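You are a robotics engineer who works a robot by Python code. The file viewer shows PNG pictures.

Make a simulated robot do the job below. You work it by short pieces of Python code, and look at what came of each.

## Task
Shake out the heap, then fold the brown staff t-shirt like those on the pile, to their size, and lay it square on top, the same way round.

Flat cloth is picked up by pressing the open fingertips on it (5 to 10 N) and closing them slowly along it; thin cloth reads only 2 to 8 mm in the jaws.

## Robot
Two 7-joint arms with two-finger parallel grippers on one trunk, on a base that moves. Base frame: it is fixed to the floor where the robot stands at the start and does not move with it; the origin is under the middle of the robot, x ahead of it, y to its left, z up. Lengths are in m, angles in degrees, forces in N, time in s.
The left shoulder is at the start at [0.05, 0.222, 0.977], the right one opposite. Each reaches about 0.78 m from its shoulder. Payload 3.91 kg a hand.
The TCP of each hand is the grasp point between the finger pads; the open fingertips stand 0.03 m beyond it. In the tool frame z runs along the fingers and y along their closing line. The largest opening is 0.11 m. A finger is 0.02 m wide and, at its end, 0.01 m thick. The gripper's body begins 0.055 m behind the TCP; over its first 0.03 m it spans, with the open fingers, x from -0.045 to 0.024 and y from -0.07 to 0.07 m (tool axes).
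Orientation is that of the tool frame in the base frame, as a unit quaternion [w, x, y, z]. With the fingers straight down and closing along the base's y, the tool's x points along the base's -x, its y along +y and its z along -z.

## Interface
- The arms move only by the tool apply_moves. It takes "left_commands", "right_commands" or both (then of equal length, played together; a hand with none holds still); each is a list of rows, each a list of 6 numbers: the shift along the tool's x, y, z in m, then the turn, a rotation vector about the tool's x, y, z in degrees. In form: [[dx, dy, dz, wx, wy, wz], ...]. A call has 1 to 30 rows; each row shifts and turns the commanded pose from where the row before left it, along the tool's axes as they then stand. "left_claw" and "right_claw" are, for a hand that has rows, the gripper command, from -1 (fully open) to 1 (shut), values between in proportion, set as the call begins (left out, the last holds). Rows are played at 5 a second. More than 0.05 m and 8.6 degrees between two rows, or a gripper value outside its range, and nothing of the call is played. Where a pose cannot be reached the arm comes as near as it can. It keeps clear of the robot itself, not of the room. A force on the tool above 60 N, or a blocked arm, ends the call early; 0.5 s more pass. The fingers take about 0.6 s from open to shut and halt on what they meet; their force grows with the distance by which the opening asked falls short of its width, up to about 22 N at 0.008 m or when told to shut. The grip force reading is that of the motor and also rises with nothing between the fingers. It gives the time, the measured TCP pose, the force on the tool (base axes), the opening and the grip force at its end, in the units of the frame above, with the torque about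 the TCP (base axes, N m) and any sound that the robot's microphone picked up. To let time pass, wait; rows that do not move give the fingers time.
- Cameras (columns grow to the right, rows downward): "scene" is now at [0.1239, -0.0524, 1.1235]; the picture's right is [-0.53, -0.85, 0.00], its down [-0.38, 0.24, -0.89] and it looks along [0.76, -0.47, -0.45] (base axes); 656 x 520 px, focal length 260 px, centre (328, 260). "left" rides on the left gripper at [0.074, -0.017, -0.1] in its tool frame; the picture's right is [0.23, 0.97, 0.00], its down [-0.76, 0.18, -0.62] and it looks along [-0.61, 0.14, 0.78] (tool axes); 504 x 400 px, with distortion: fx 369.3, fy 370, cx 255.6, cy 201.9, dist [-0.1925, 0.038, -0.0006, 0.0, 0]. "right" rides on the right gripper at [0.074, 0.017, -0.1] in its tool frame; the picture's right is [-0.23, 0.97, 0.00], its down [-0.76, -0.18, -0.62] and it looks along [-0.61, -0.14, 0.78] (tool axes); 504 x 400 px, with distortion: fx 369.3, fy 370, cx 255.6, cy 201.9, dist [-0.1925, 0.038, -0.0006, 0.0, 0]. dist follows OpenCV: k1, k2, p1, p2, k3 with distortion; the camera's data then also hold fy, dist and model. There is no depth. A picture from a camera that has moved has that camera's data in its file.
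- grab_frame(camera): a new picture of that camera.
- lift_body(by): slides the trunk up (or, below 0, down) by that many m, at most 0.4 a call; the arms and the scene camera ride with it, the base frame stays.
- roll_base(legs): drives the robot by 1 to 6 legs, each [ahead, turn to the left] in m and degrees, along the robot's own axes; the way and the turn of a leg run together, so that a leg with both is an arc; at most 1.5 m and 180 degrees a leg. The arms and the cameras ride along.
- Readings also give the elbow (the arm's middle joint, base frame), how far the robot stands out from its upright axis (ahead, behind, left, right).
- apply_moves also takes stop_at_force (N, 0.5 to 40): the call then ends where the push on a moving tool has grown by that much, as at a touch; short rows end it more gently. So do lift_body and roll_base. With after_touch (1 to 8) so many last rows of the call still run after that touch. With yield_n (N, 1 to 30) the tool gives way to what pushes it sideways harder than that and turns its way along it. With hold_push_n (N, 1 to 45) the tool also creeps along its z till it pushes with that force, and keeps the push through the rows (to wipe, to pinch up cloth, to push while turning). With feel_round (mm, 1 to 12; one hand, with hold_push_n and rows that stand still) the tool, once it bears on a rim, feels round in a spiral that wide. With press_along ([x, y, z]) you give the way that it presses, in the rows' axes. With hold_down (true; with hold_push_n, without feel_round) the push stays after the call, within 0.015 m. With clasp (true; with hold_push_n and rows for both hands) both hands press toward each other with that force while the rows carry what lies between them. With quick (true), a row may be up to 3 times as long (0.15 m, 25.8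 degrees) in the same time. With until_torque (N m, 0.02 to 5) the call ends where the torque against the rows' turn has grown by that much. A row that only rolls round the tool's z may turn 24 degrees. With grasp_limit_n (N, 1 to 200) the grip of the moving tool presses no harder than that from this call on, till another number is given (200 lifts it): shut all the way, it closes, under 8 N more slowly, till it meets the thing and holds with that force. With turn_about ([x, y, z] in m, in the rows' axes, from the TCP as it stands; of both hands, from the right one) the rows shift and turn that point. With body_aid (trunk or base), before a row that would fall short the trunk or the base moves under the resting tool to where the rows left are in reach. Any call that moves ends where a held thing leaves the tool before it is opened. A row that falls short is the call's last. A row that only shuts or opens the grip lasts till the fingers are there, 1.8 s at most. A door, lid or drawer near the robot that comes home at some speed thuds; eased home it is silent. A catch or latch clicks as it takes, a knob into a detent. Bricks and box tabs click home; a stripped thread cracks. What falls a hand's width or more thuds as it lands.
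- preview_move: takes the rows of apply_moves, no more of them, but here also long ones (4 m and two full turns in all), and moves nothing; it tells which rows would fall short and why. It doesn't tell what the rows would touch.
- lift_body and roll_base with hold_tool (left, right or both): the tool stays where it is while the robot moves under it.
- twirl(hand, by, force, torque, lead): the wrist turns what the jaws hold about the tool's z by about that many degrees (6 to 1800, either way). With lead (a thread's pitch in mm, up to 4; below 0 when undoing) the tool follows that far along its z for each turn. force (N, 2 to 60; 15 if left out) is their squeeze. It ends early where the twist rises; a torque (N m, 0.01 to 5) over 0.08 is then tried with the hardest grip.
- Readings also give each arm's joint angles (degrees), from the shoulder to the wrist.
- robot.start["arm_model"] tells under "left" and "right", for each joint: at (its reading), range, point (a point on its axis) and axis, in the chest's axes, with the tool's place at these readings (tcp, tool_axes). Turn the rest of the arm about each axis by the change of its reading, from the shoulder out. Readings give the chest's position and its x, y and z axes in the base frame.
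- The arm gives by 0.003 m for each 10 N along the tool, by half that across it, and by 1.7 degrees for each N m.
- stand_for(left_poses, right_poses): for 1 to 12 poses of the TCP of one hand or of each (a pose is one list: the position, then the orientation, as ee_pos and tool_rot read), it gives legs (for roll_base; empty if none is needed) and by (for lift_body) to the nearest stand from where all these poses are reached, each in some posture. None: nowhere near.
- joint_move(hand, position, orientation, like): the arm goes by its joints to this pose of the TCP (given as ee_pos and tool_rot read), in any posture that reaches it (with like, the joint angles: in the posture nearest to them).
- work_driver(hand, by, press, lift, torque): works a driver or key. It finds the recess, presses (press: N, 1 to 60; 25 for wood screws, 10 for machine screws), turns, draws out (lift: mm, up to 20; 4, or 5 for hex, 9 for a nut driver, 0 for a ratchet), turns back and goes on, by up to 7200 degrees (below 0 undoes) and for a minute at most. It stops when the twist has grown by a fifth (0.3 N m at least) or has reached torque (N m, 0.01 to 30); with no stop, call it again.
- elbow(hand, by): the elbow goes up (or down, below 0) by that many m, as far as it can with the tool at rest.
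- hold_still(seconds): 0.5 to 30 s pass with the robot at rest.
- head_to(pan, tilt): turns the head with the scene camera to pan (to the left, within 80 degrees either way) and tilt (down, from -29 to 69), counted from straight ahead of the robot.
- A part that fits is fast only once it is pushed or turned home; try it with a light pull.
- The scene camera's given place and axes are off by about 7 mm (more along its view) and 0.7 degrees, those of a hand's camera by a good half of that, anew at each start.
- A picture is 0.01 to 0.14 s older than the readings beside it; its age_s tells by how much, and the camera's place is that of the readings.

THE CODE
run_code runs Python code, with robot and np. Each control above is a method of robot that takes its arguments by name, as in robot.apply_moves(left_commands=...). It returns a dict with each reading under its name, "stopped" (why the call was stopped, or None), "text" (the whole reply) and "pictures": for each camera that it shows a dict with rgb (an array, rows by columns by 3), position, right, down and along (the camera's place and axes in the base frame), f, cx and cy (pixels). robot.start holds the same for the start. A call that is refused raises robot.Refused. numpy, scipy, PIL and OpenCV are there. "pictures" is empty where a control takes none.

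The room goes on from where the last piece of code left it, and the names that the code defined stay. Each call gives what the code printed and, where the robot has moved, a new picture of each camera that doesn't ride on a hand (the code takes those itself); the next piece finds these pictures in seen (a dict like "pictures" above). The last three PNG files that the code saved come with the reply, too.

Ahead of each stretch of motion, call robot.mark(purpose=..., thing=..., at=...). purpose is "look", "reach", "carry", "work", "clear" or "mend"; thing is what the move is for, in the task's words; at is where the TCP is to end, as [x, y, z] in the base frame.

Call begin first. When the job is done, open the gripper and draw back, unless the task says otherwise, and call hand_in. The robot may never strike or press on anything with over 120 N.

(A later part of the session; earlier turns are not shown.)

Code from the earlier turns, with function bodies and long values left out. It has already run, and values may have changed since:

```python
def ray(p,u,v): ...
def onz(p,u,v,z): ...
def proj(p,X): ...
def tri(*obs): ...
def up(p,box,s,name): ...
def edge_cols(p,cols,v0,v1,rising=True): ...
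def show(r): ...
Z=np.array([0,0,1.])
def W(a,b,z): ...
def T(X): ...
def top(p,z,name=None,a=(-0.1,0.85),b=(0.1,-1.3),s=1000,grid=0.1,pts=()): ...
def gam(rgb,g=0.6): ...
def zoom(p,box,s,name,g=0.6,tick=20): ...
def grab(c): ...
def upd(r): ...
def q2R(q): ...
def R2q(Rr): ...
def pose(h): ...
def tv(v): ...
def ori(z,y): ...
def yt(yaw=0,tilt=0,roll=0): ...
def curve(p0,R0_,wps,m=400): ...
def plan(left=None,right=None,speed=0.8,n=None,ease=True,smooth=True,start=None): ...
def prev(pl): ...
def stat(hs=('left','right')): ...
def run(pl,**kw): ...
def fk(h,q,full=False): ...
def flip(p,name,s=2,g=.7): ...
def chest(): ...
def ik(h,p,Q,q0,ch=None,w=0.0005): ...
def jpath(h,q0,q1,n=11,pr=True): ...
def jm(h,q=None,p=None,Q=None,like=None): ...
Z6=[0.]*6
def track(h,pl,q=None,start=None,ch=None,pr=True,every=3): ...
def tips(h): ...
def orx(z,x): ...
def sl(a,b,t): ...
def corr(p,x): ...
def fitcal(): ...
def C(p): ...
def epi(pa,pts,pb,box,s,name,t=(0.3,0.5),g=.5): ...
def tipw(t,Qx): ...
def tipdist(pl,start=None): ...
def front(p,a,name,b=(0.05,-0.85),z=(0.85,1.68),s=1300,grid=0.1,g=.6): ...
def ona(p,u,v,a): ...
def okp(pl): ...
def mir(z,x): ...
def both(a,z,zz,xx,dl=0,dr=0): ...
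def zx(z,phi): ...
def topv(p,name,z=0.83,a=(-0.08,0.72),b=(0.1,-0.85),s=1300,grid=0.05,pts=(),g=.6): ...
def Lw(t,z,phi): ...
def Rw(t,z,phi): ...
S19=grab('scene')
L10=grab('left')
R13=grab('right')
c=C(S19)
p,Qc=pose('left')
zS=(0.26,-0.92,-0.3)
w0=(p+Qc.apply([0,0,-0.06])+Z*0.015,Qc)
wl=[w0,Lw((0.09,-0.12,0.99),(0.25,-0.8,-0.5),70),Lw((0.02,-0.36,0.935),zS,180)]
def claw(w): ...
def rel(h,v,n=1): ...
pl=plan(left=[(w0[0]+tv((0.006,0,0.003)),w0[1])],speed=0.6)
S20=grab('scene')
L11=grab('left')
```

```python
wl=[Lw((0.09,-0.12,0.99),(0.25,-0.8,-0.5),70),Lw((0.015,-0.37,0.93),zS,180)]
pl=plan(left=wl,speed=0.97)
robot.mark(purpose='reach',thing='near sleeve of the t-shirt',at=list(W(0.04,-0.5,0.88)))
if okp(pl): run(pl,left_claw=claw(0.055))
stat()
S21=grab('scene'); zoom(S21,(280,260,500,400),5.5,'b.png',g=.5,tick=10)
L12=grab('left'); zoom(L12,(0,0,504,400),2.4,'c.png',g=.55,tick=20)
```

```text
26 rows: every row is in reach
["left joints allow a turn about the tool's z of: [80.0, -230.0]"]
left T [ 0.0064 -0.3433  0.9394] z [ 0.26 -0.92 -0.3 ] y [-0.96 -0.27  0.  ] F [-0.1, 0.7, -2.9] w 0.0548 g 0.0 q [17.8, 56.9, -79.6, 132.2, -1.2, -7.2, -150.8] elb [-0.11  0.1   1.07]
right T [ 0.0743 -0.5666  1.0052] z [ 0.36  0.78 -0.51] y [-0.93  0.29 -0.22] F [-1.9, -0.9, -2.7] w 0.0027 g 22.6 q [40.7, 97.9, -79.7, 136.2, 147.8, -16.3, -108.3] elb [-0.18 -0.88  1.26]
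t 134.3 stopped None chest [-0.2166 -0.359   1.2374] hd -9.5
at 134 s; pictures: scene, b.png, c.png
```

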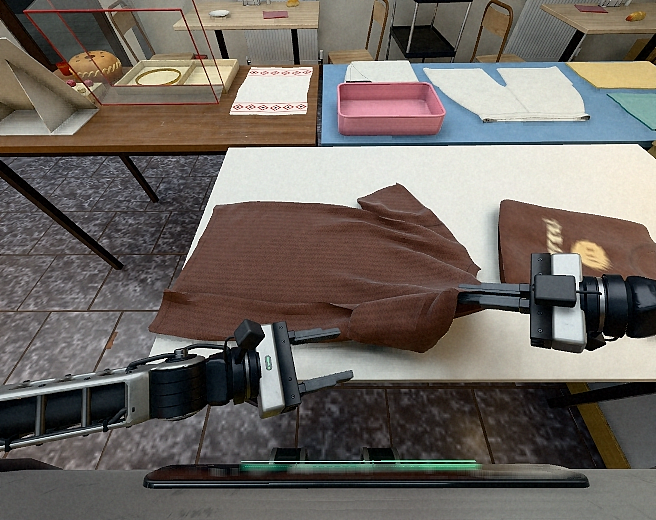

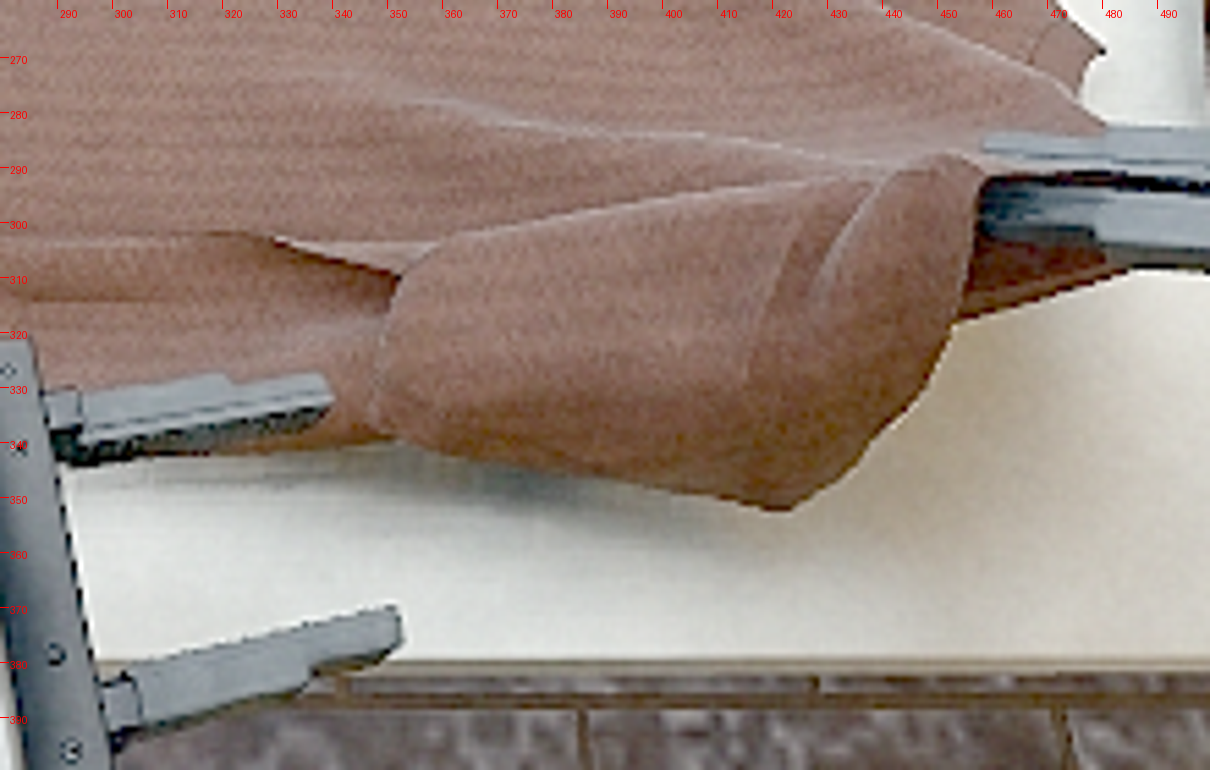

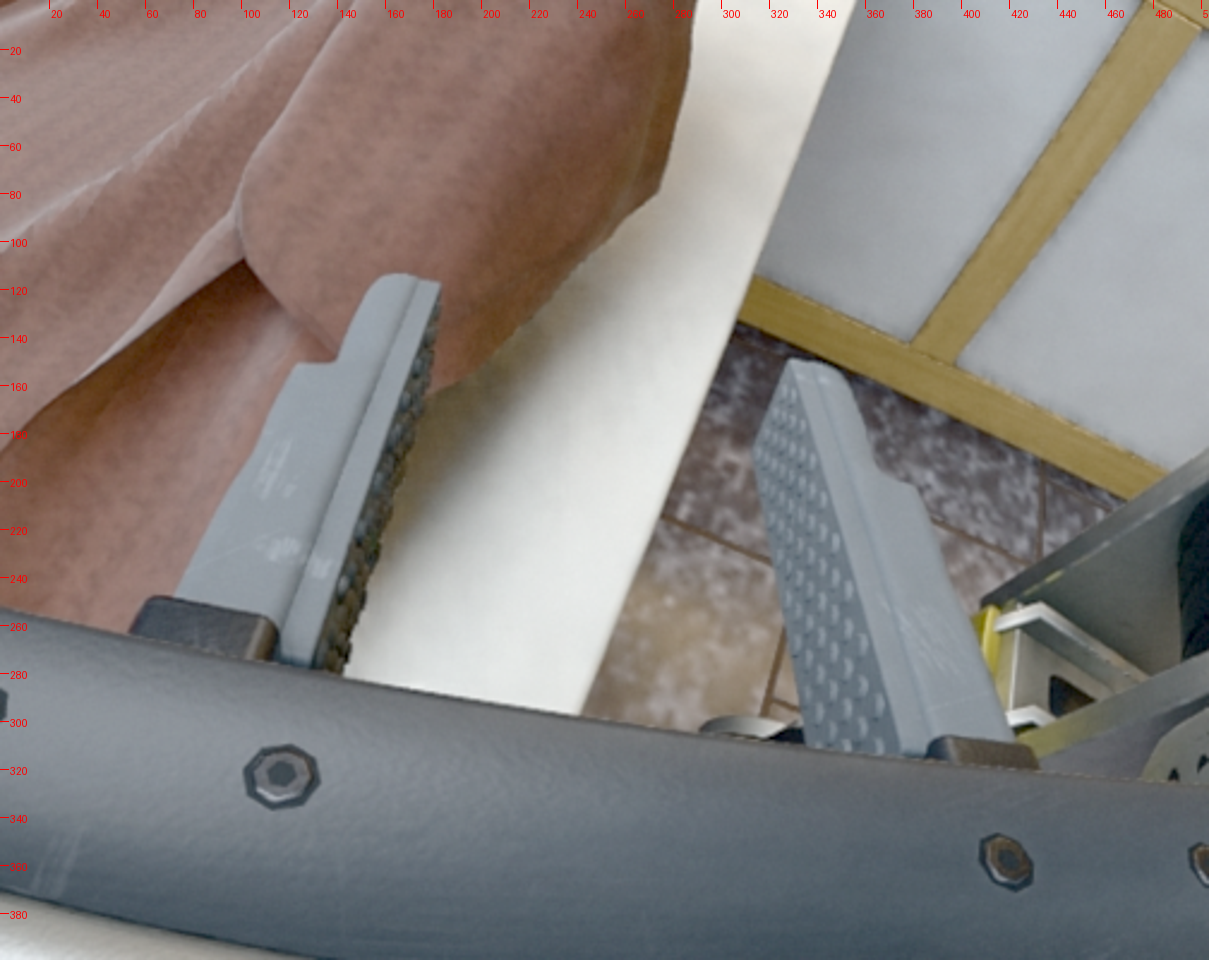

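```python
c=C(S21)
epi(c,[(421,352),(400,348),(380,345),(350,339),(351,311),(440,337)],L12,(80,0,320,200),5,'a.png',t=(0.38,0.56))
for nm,obs in dict(tip=[(c,421,352),(L12,274,79)],ua=[(c,351,311),(L12,101,107)],tip2=[(L11,25,134),(L12,274,79)],tip3=[(L11,25,134),(c,421,352)]).items():
    X,e=tri(*obs); print(nm,T(X),np.round(e,4))
for uv in[(421,352),(400,348),(380,345),(350,339)]:
    o,d=ray(c,*uv); print([T(o+t*d).round(3) for t in(0.46,0.48,0.5,0.52)])
```

```text
tip [ 0.0346 -0.5131  0.8612] [0.0014 0.0014]
ua [ 0.1014 -0.3876  0.8947] [0.0015 0.0015]
tip2 [ 0.0342 -0.515   0.8595] [0.0007 0.0007]
tip3 [ 0.0356 -0.5135  0.8603] [0.0007 0.0007]
[array([ 0.02 , -0.494,  0.919]), array([ 0.025, -0.5  ,  0.901]), array([ 0.03 , -0.506,  0.883]), array([ 0.035, -0.512,  0.864])]
[array([ 0.028, -0.463,  0.913]), array([ 0.033, -0.468,  0.894]), array([ 0.039, -0.473,  0.875]), array([ 0.044, -0.478,  0.857])]
[array([ 0.034, -0.432,  0.907]), array([ 0.04 , -0.436,  0.889]), array([ 0.046, -0.439,  0.87 ]), array([ 0.051, -0.443,  0.851])]
[array([ 0.045, -0.383,  0.904]), array([ 0.051, -0.385,  0.885]), array([ 0.057, -0.386,  0.866]), array([ 0.063, -0.388,  0.847])]
at 134 s; pictures: a.png
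```

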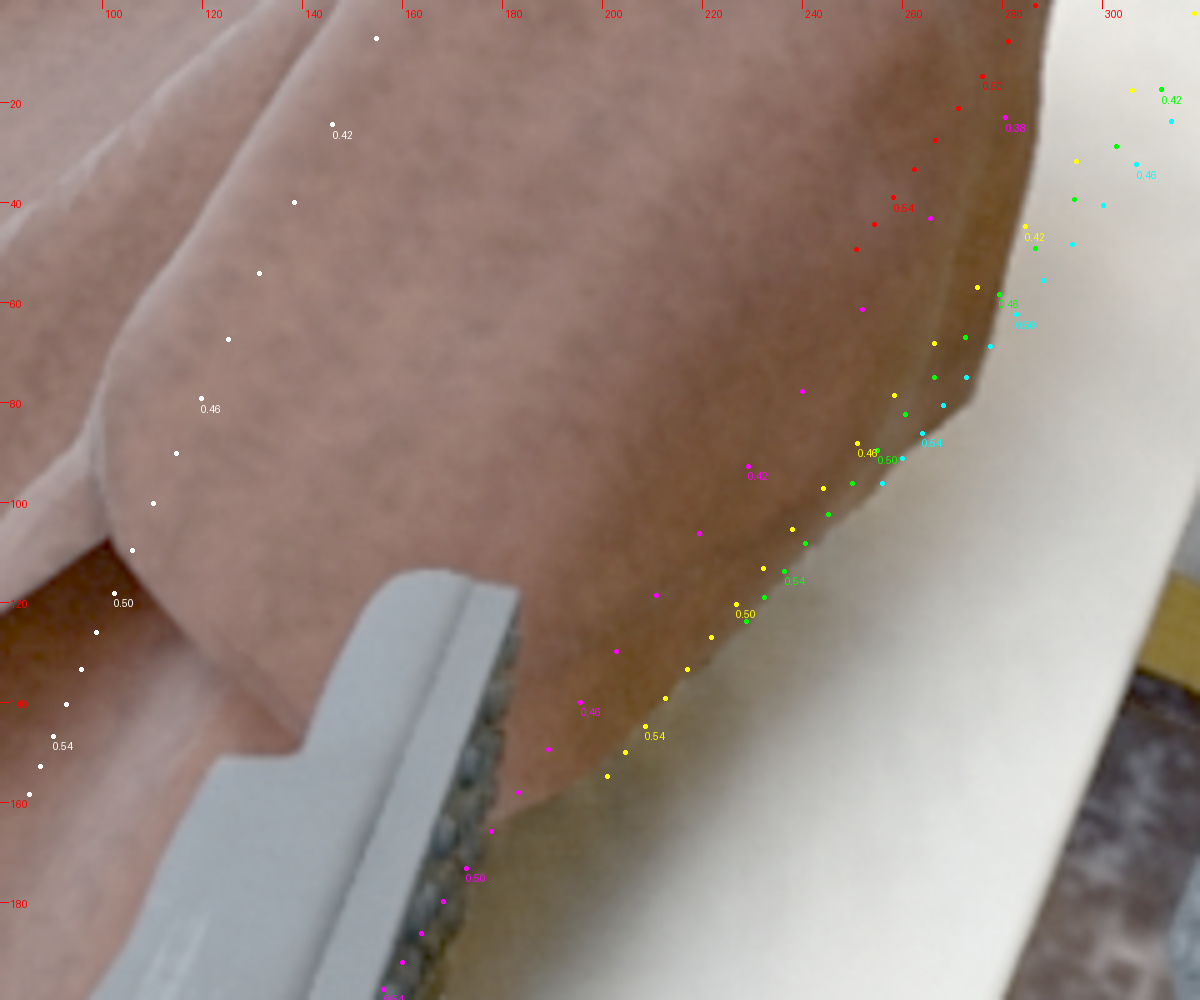

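```python
def zdir(yaw,pitch): 
    "left hand: yaw toward the right, pitch down"
    y,p=np.radians([yaw,pitch]); return (np.cos(p)*np.cos(y),-np.cos(p)*np.sin(y),-np.sin(p))
def lowpts(p,Qc,w):
    pts=[[x,s*(w/2+t),0.03] for x in(-.01,.01) for s in(-1,1) for t in(0,.01)]+[[x,y,z] for x in(-.045,.024) for y in(-.07,.07) for z in(-.055,-.085)]+[[0.074+dx,dy,-0.1+dz] for dx in(-.025,.025) for dy in(-.04,.04) for dz in(-.03,.02)]
    P=np.array([T(p+Qc.apply(q)) for q in pts]); return [P[s][np.argmin(P[s][:,2])].round(3) for s in(slice(0,8),slice(8,16),slice(16,None))]
zG=zdir(60,19)
gS=Lw((0.056,-0.508,0.893),zG,115); pS=Lw((0.012,-0.46,0.897),zG,115)
print(lowpts(*gS,0.09),lowpts(*pS,0.09))
pl=plan(left=[pS],speed=0.8); ok=okp(pl); okp(plan(left=[pS,gS])); track('left',pl)
```

```text
[array([ 0.059, -0.486,  0.842]), array([-0.007, -0.421,  0.843]), array([ 0.055, -0.383,  0.914])] [array([ 0.015, -0.438,  0.846]), array([-0.051, -0.373,  0.847]), array([ 0.011, -0.335,  0.918])]
13 rows: left hand would fall short: row 10, 11, 12, 13 (row 10: the arm would meet the robot's body; short by 0.006 m and 4.0 degrees; no clear posture reaches the last pose from here; it does with the base -0.1 m ahead and 0.0 to the left; it does with the tool turned by [-6.0, 3.0, -13.0] degrees about the base axes; with body_aid the robot looks for a place from which the rows are in reach)
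14 rows: left hand would fall short: row 7, 8, 9, 10, 11, 12 (row 7: the arm would meet the robot's body; short by 0.009 m and 6.0 degrees; another posture of the arm reaches the last pose; with body_aid the robot looks for a place from which the rows are in reach)
0 [  17.   56.  -79.  132.   -1.   -8. -150.] 0.0 0.0 [-0.11  0.1   1.06]
3 [   6.   49.  -71.  130.    1.  -11. -142.] 0.0 0.0 [-0.14  0.08  1.03]
6 [  -4.   40.  -64.  128.    3.  -16. -135.] 0.0 0.0 [-0.18  0.04  1.  ]
9 [ -13.   30.  -58.  125.    4.  -20. -127.] 0.0 0.0 [-0.22 -0.    0.98]
12 [ -19.   23.  -55.  123.    4.  -23. -123.] 0.0 0.0 [-0.25 -0.04  0.97]
at 134 s; pictures: scene
```

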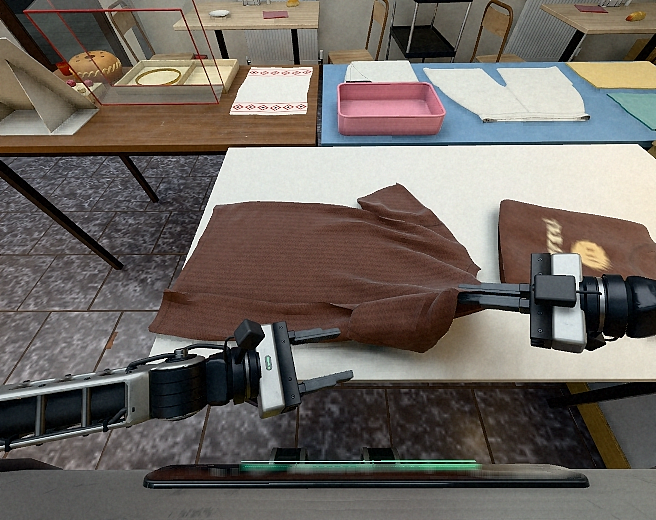

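```python
gS=Lw((0.057,-0.51,0.894),zdir(63,19),115); pS=Lw((0.006,-0.465,0.898),zdir(76,19),115)
print(lowpts(*gS,0.09),lowpts(*pS,0.09))
pl=plan(left=[pS],speed=0.8); ok=okp(pl) and okp(plan(left=[pS,gS]))
if ok: run(pl,left_claw=claw(0.09))
stat(['left'])
S22=grab('scene'); zoom(S22,(280,260,500,420),5.5,'b.png',g=.5,tick=10)
L13=grab('left'); zoom(L13,(0,0,504,400),2.4,'c.png',g=.55,tick=20)
```

```text
[array([ 0.062, -0.488,  0.843]), array([-0.002, -0.42 ,  0.844]), array([ 0.062, -0.385,  0.915])] [array([ 0.016, -0.444,  0.847]), array([-0.031, -0.364,  0.848]), array([ 0.039, -0.344,  0.919])]
12 rows: every row is in reach
14 rows: every row is in reach
["left joints allow a turn about the tool's z of: [140.0, -60.0]"]
left T [-0.0003 -0.4367  0.9077] z [ 0.23 -0.92 -0.32] y [-0.34 -0.39  0.86] F [-0.1, 0.1, -2.4] w 0.0898 g 0.0 q [7.5, 33.8, -71.4, 121.6, 23.3, -20.4, -121.2] elb [-0.13  0.01  0.98]
t 137.2 stopped None chest [-0.2167 -0.359   1.2368] hd -9.5
at 137 s; pictures: scene, b.png, c.png
```

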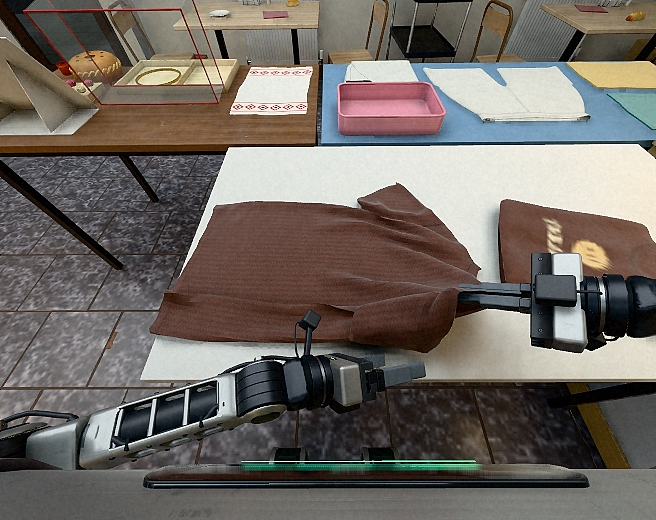

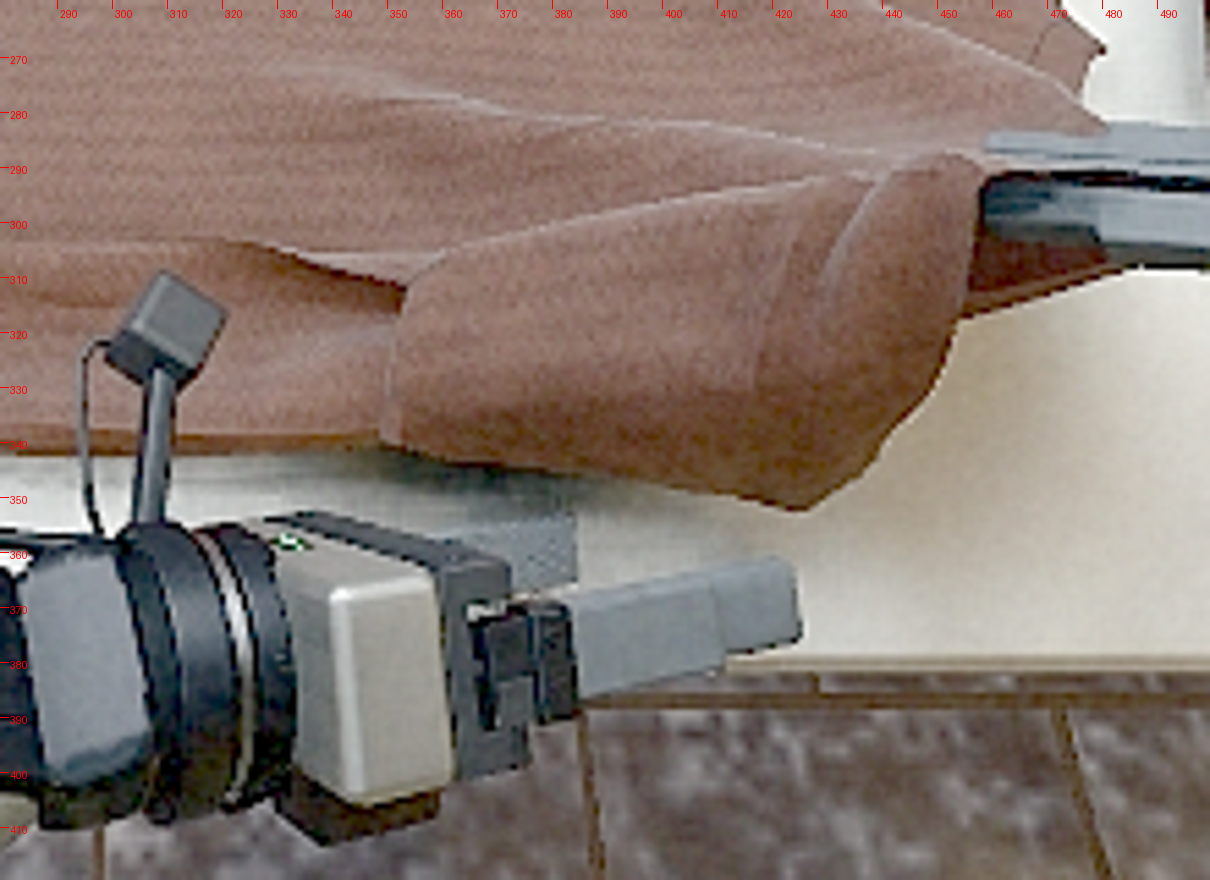

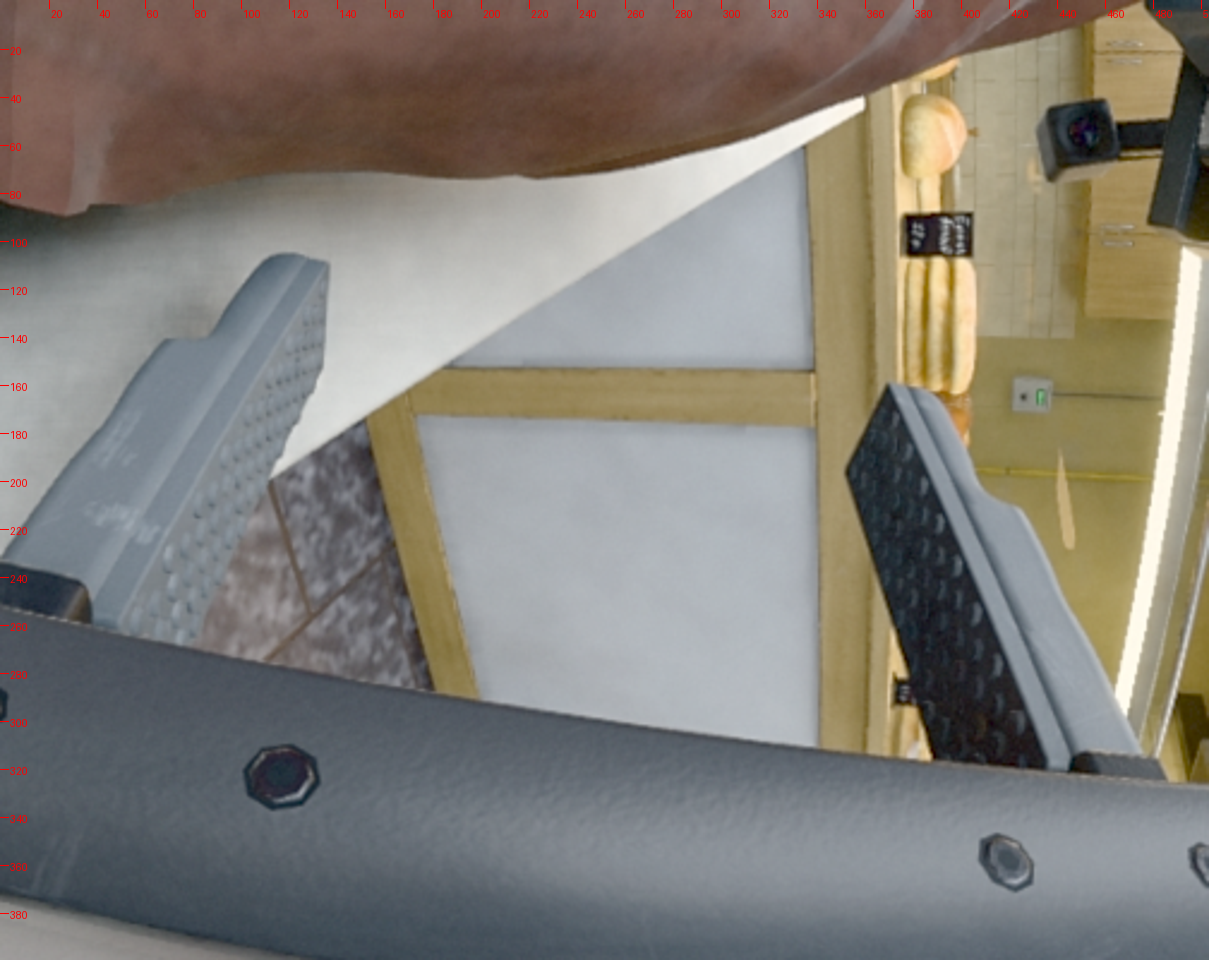

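```python
mS=Lw((0.018,-0.485,0.891),zdir(73,19),115); gS=Lw((0.057,-0.517,0.891),zdir(63,19),115)
pl=plan(left=[mS,gS],speed=0.4)
if okp(pl): run(pl)
stat(['left'])
S23=grab('scene'); zoom(S23,(280,260,500,420),5.5,'b.png',g=.5,tick=10)
L14=grab('left'); zoom(L14,(0,0,504,400),2.4,'c.png',g=.55,tick=20)
```

```text
7 rows: every row is in reach
["left joints allow a turn about the tool's z of: [180.0, 0.0]"]
left T [ 0.044  -0.4912  0.9008] z [ 0.43 -0.84 -0.33] y [-0.24 -0.46  0.86] F [-1.2, 4.4, 1.4] w 0.0891 g 0.0 q [6.2, 18.6, -70.1, 112.3, -6.0, -27.6, -95.6] elb [-0.13 -0.06  0.95]
t 139.6 stopped None chest [-0.2169 -0.3586  1.2368] hd -9.5
at 140 s; pictures: scene, b.png, c.png
```

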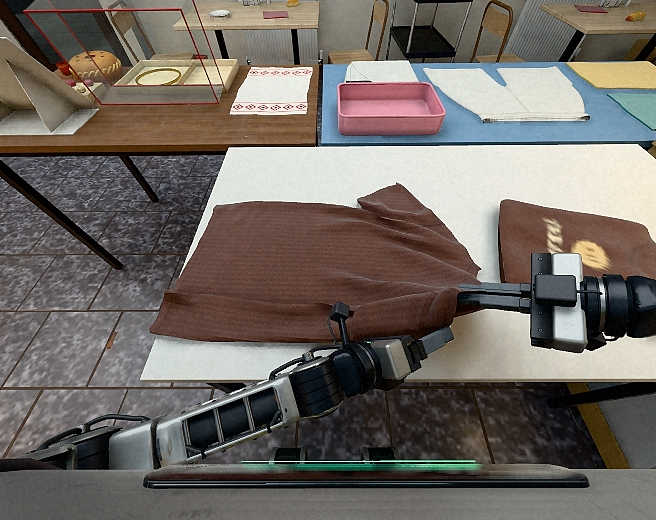

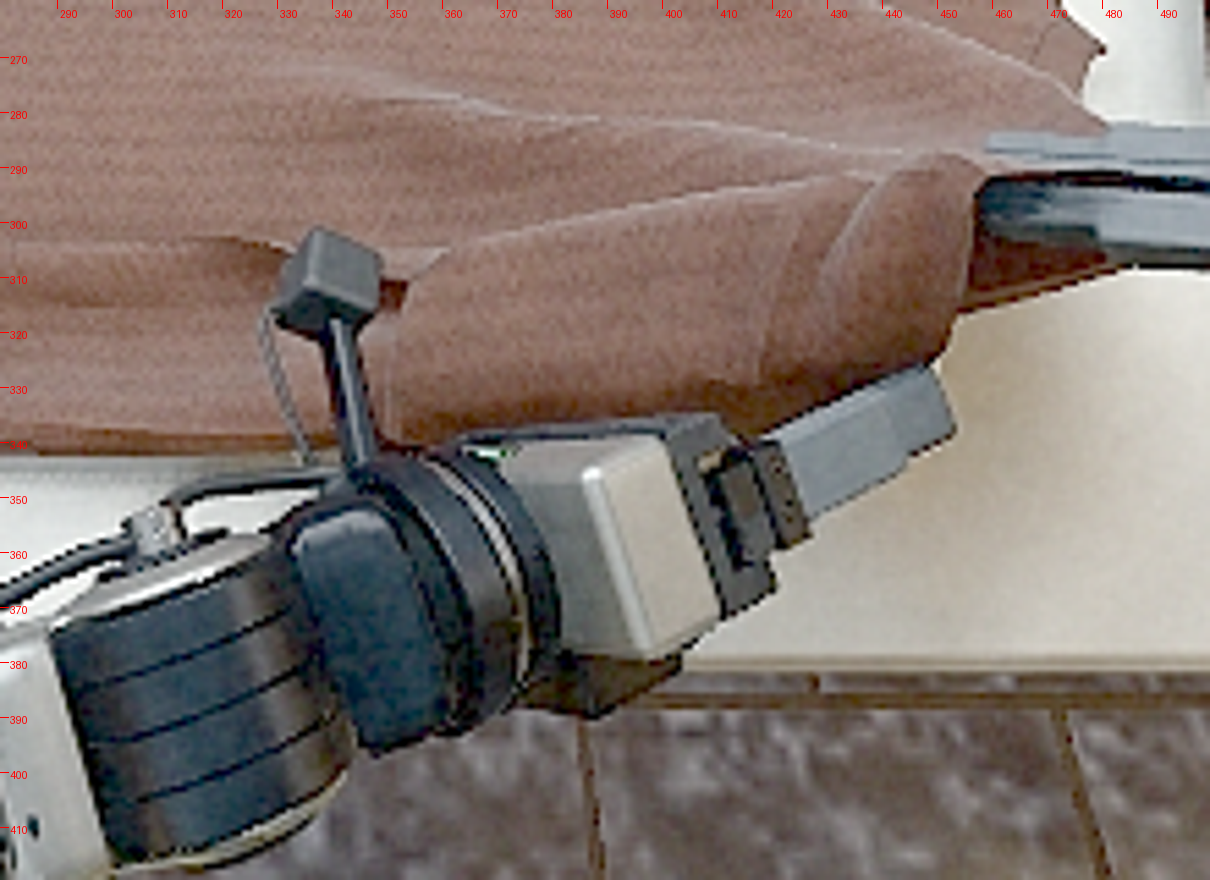

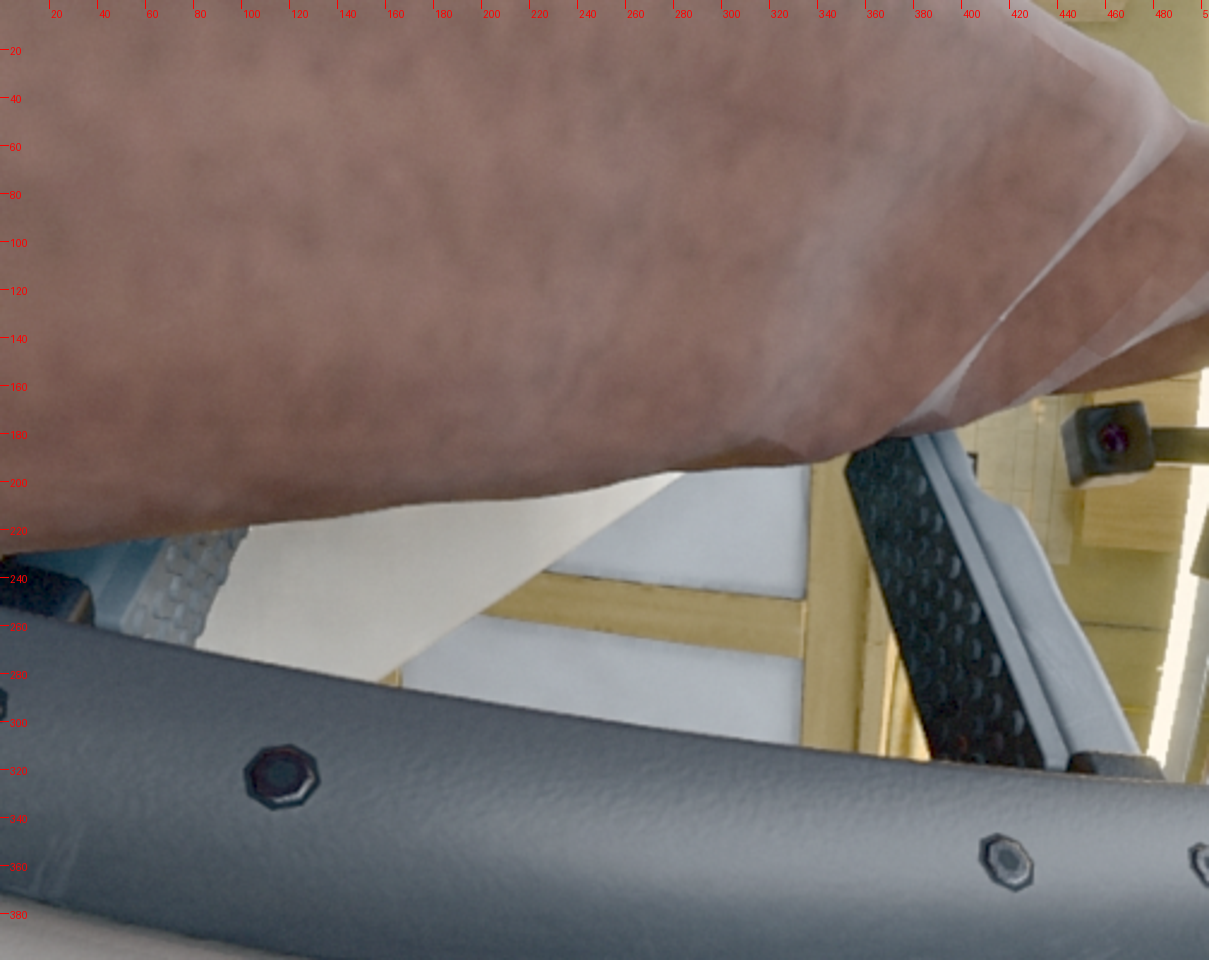

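```python
run({'left_commands':[Z6]*4},left_claw=1); stat(['left'])
S24=grab('scene'); zoom(S24,(280,260,500,420),5.5,'b.png',g=.5,tick=10)
L15=grab('left'); zoom(L15,(0,0,504,400),2.4,'c.png',g=.55,tick=20)
R14=grab('right'); zoom(R14,(0,0,504,400),1.6,'a.png',g=.55,tick=50)
```

```text
["left joints allow a turn about the tool's z of: [180.0, 0.0]"]
left T [ 0.0447 -0.492   0.9001] z [ 0.43 -0.84 -0.33] y [-0.24 -0.46  0.86] F [0.5, 1.2, -2.2] w 0.0038 g 22.6 q [5.7, 18.4, -69.9, 111.9, -6.8, -26.9, -95.4] elb [-0.13 -0.06  0.95]
t 142.9 stopped None chest [-0.2166 -0.359   1.2368] hd -9.5
at 143 s; pictures: scene, b.png, c.png, a.png
```

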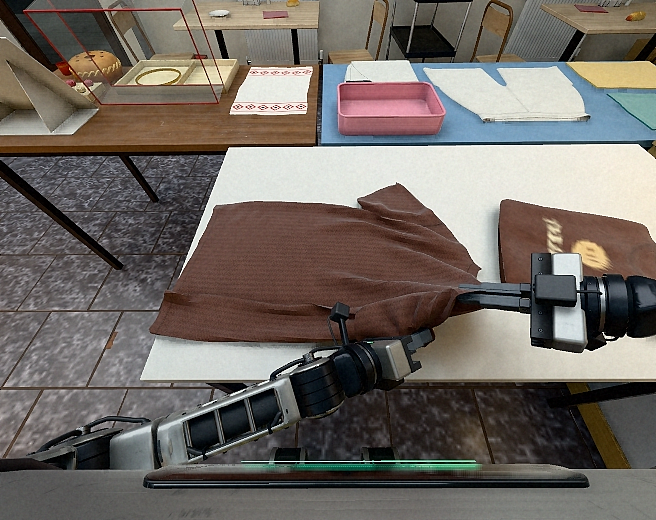

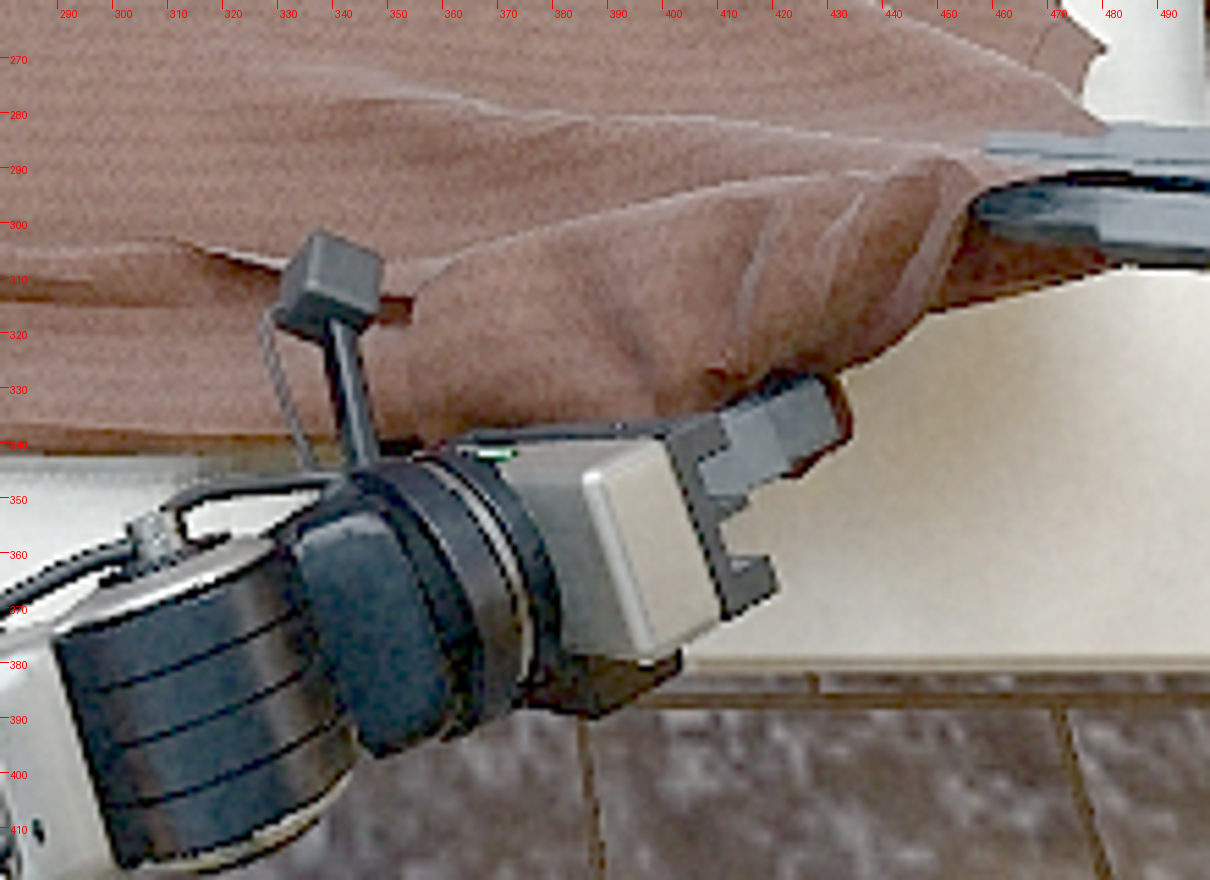

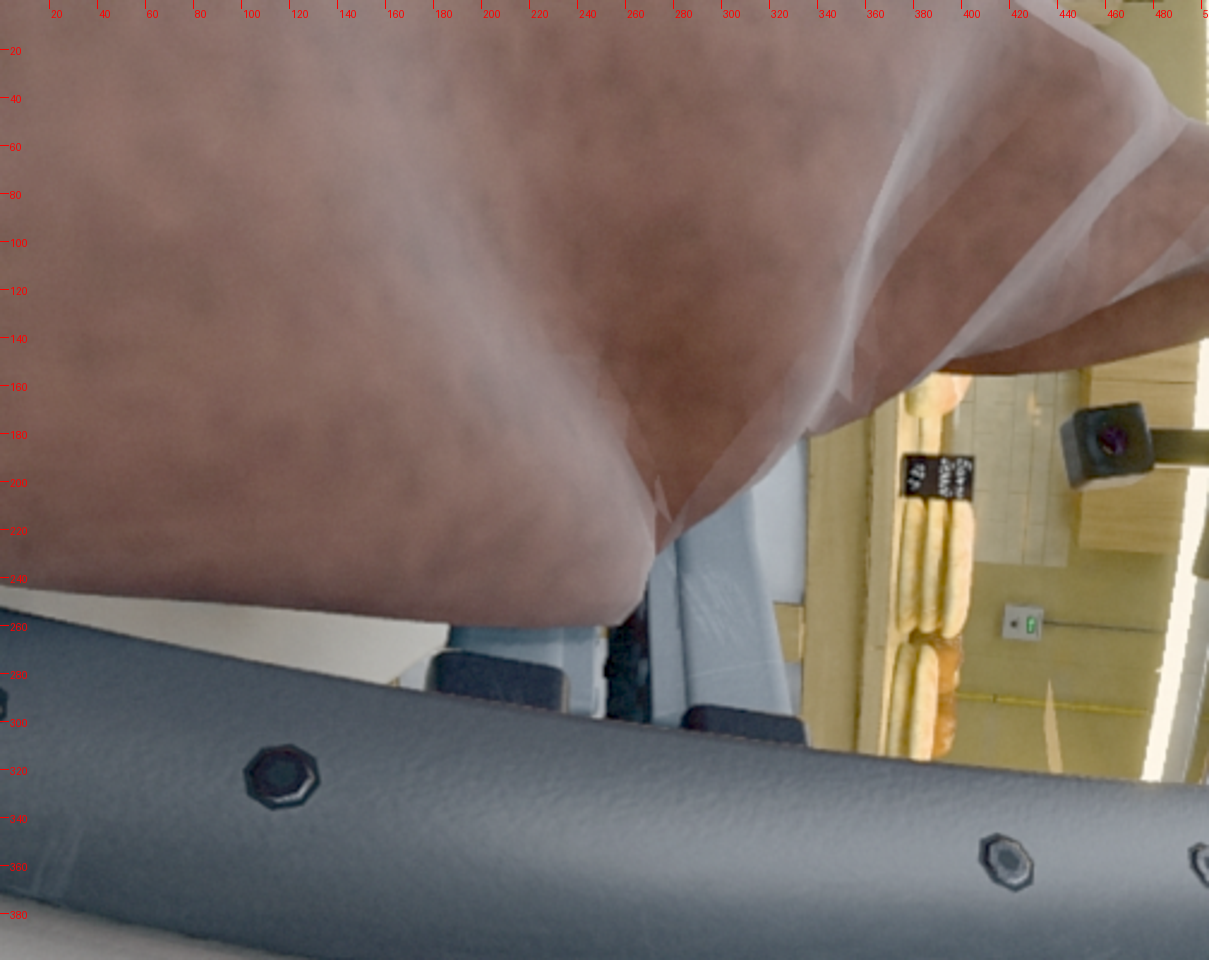

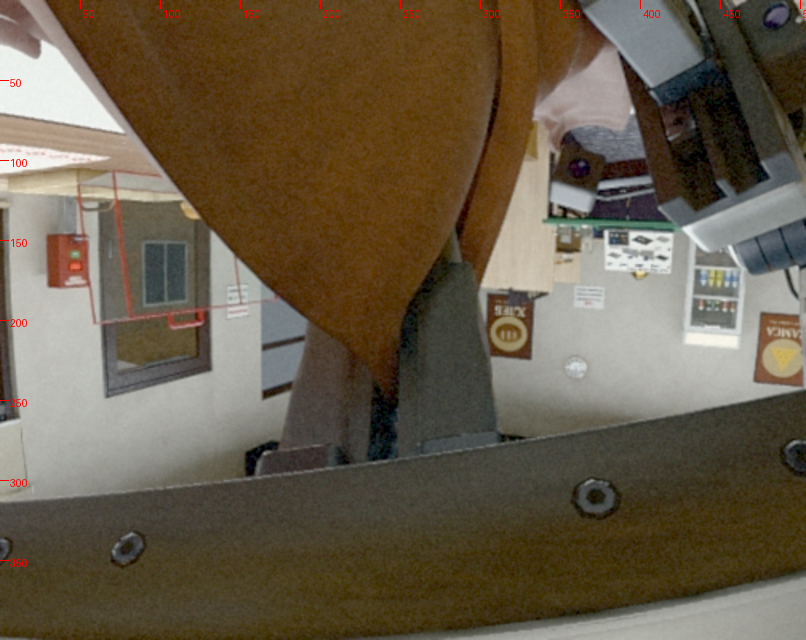

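```python
ZT=0.835
wl=[Lw((0.015,-0.503,ZT+.13),zdir(78,22),95),Lw((0.03,-0.497,ZT+.21),zdir(80,28),65),Lw((0.05,-0.497,ZT+.175),zdir(80,34),40),Lw((0.145,-0.497,ZT+.13),zdir(77,42),15),Lw((0.205,-0.497,ZT+.04),zdir(75,50),-10)]
wr=[Rw((0.08,-0.555,ZT+.15),zdir(70,31),15),Rw((0.055,-0.567,ZT+.115),zdir(78,36),12),Rw((0.038,-0.572,ZT+.068),zdir(82,44),5),Rw((0.062,-0.574,ZT+.048),zdir(82,50),-8),Rw((0.088,-0.574,ZT+.026),zdir(82,54),-20)]
pl=plan(left=wl,right=wr,speed=0.7); ok=okp(pl); print(tipdist(pl)); track('left',pl); track('right',pl)
for w in wr[2:]: print(lowpts(*w,0.003))
print(lowpts(*wl[-1],0.003))
```

```text
24 rows: every row is in reach
[0.102 0.094 0.089 0.087 0.083 0.084 0.093 0.106 0.118 0.124 0.128 0.131 0.132 0.131 0.13  0.132 0.135 0.139 0.14  0.141 0.14  0.14  0.141 0.141]
0 [  7.  19. -71. 114.  -4. -29. -95.] 0.0 0.0 [-0.13 -0.05  0.95]
3 [ 16.  24. -73. 128.  18. -40. -91.] 0.0 0.0 [-0.09 -0.03  0.97]
6 [ 20.  18. -65. 136.  28. -59. -76.] 0.0 0.0 [-0.06 -0.06  0.97]
9 [ 21.  12. -58. 137.  34. -72. -62.] 0.0 0.0 [-0.05 -0.09  0.97]
12 [ 17.   9. -55. 132.  34. -76. -51.] 0.0 0.0 [-0.07 -0.11  0.96]
15 [ 17.   4. -49. 123.  35. -79. -42.] 0.0 0.0 [-0.07 -0.13  0.96]
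18 [ 21.  -1. -43. 109.  36. -80. -35.] 0.0 0.0 [-0.05 -0.15  0.96]
21 [ 21.  -5. -39.  94.  32. -78. -27.] 0.0 0.0 [-0.05 -0.17  0.97]
23 [ 21.  -7. -38.  88.  31. -76. -24.] 0.0 0.0 [-0.05 -0.18  0.97]
0 [  41.   98.  -80.  136.  149.  -17. -110.] 0.0 0.0 [-0.18 -0.88  1.26]
3 [  42.   99.  -81.  133.  151.  -23. -114.] 0.0 0.0 [-0.18 -0.88  1.26]
6 [  40.   98.  -80.  131.  147.  -28. -112.] 0.0 0.0 [-0.17 -0.88  1.26]
9 [  38.   96.  -80.  129.  140.  -30. -108.] 0.0 0.0 [-0.17 -0.88  1.25]
12 [ 35.  93. -80. 128. 126. -28. -96.] 0.0 0.0 [-0.16 -0.88  1.24]
15 [ 35.  90. -79. 127. 114. -29. -76.] 0.0 0.0 [-0.15 -0.88  1.22]
18 [ 37.  86. -78. 124. 104. -33. -58.] 0.0 0.0 [-0.13 -0.88  1.21]
21 [ 38.  82. -78. 121.  98. -35. -44.] 0.0 0.0 [-0.12 -0.87  1.19]
23 [ 38.  80. -78. 119.  96. -37. -40.] 0.0 0.0 [-0.11 -0.87  1.18]
[array([ 0.026, -0.578,  0.895]), array([-0.04 , -0.644,  0.94 ]), array([-0.014, -0.716,  0.906])]
[array([ 0.071, -0.584,  0.876]), array([ 0.116, -0.663,  0.927]), array([ 0.067, -0.726,  0.901])]
[array([ 0.094, -0.586,  0.853]), array([ 0.133, -0.669,  0.902]), array([ 0.071, -0.724,  0.887])]
[array([ 0.212, -0.486,  0.867]), array([ 0.246, -0.401,  0.917]), array([ 0.187, -0.346,  0.892])]
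at 143 s; pictures: scene
```

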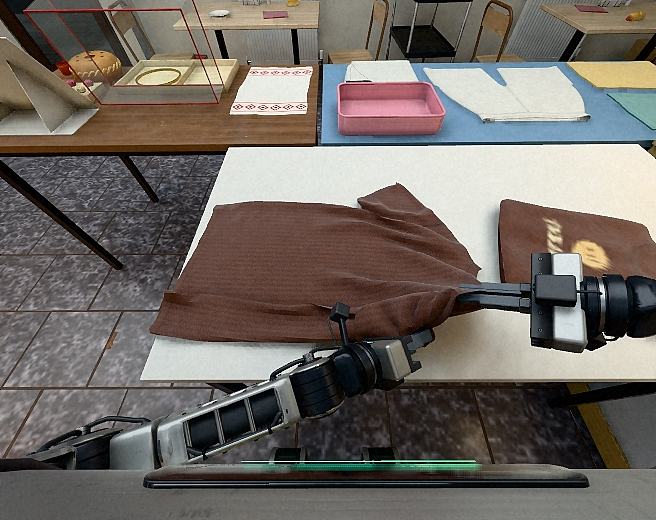

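```python
robot.mark(purpose='work',thing='fold the near side and sleeve of the t-shirt in',at=list(wl[-1][0]))
pl=plan(left=wl[:3],right=wr[:3],speed=0.7)
if okp(pl): run(pl)
stat()
S25=grab('scene'); topv(C(S25),'a.png',z=0.838,a=(-0.05,0.6),b=(0.05,-0.85),s=1400)
R15=grab('right'); zoom(R15,(0,0,504,400),1.8,'b.png',g=.55,tick=50)
L16=grab('left'); zoom(L16,(0,0,504,400),1.8,'c.png',g=.55,tick=50)
```

```text
15 rows: every row is in reach
["left joints allow a turn about the tool's z of: [290.0, -20.0]", "right joints allow a turn about the tool's z of: [260.0, -80.0]"]
left T [ 0.0444 -0.4742  1.0244] z [ 0.13 -0.81 -0.56] y [ 0.82 -0.23  0.52] F [-2.0, -4.8, -10.3] w 0.0038 g 22.4 q [15.8, 7.7, -53.5, 130.5, 34.4, -76.8, -49.4] elb [-0.08 -0.11  0.95]
right T [ 0.036  -0.5897  0.9261] z [ 0.1   0.72 -0.68] y [-0.99  0.08 -0.07] F [2.0, 4.8, 5.0] w 0.0027 g 22.0 q [34.4, 91.9, -79.5, 127.5, 123.4, -28.6, -92.1] elb [-0.16 -0.88  1.23]
t 146.5 stopped None chest [-0.2167 -0.359   1.237 ] hd -9.5
at 147 s; pictures: scene, a.png, b.png, c.png
```

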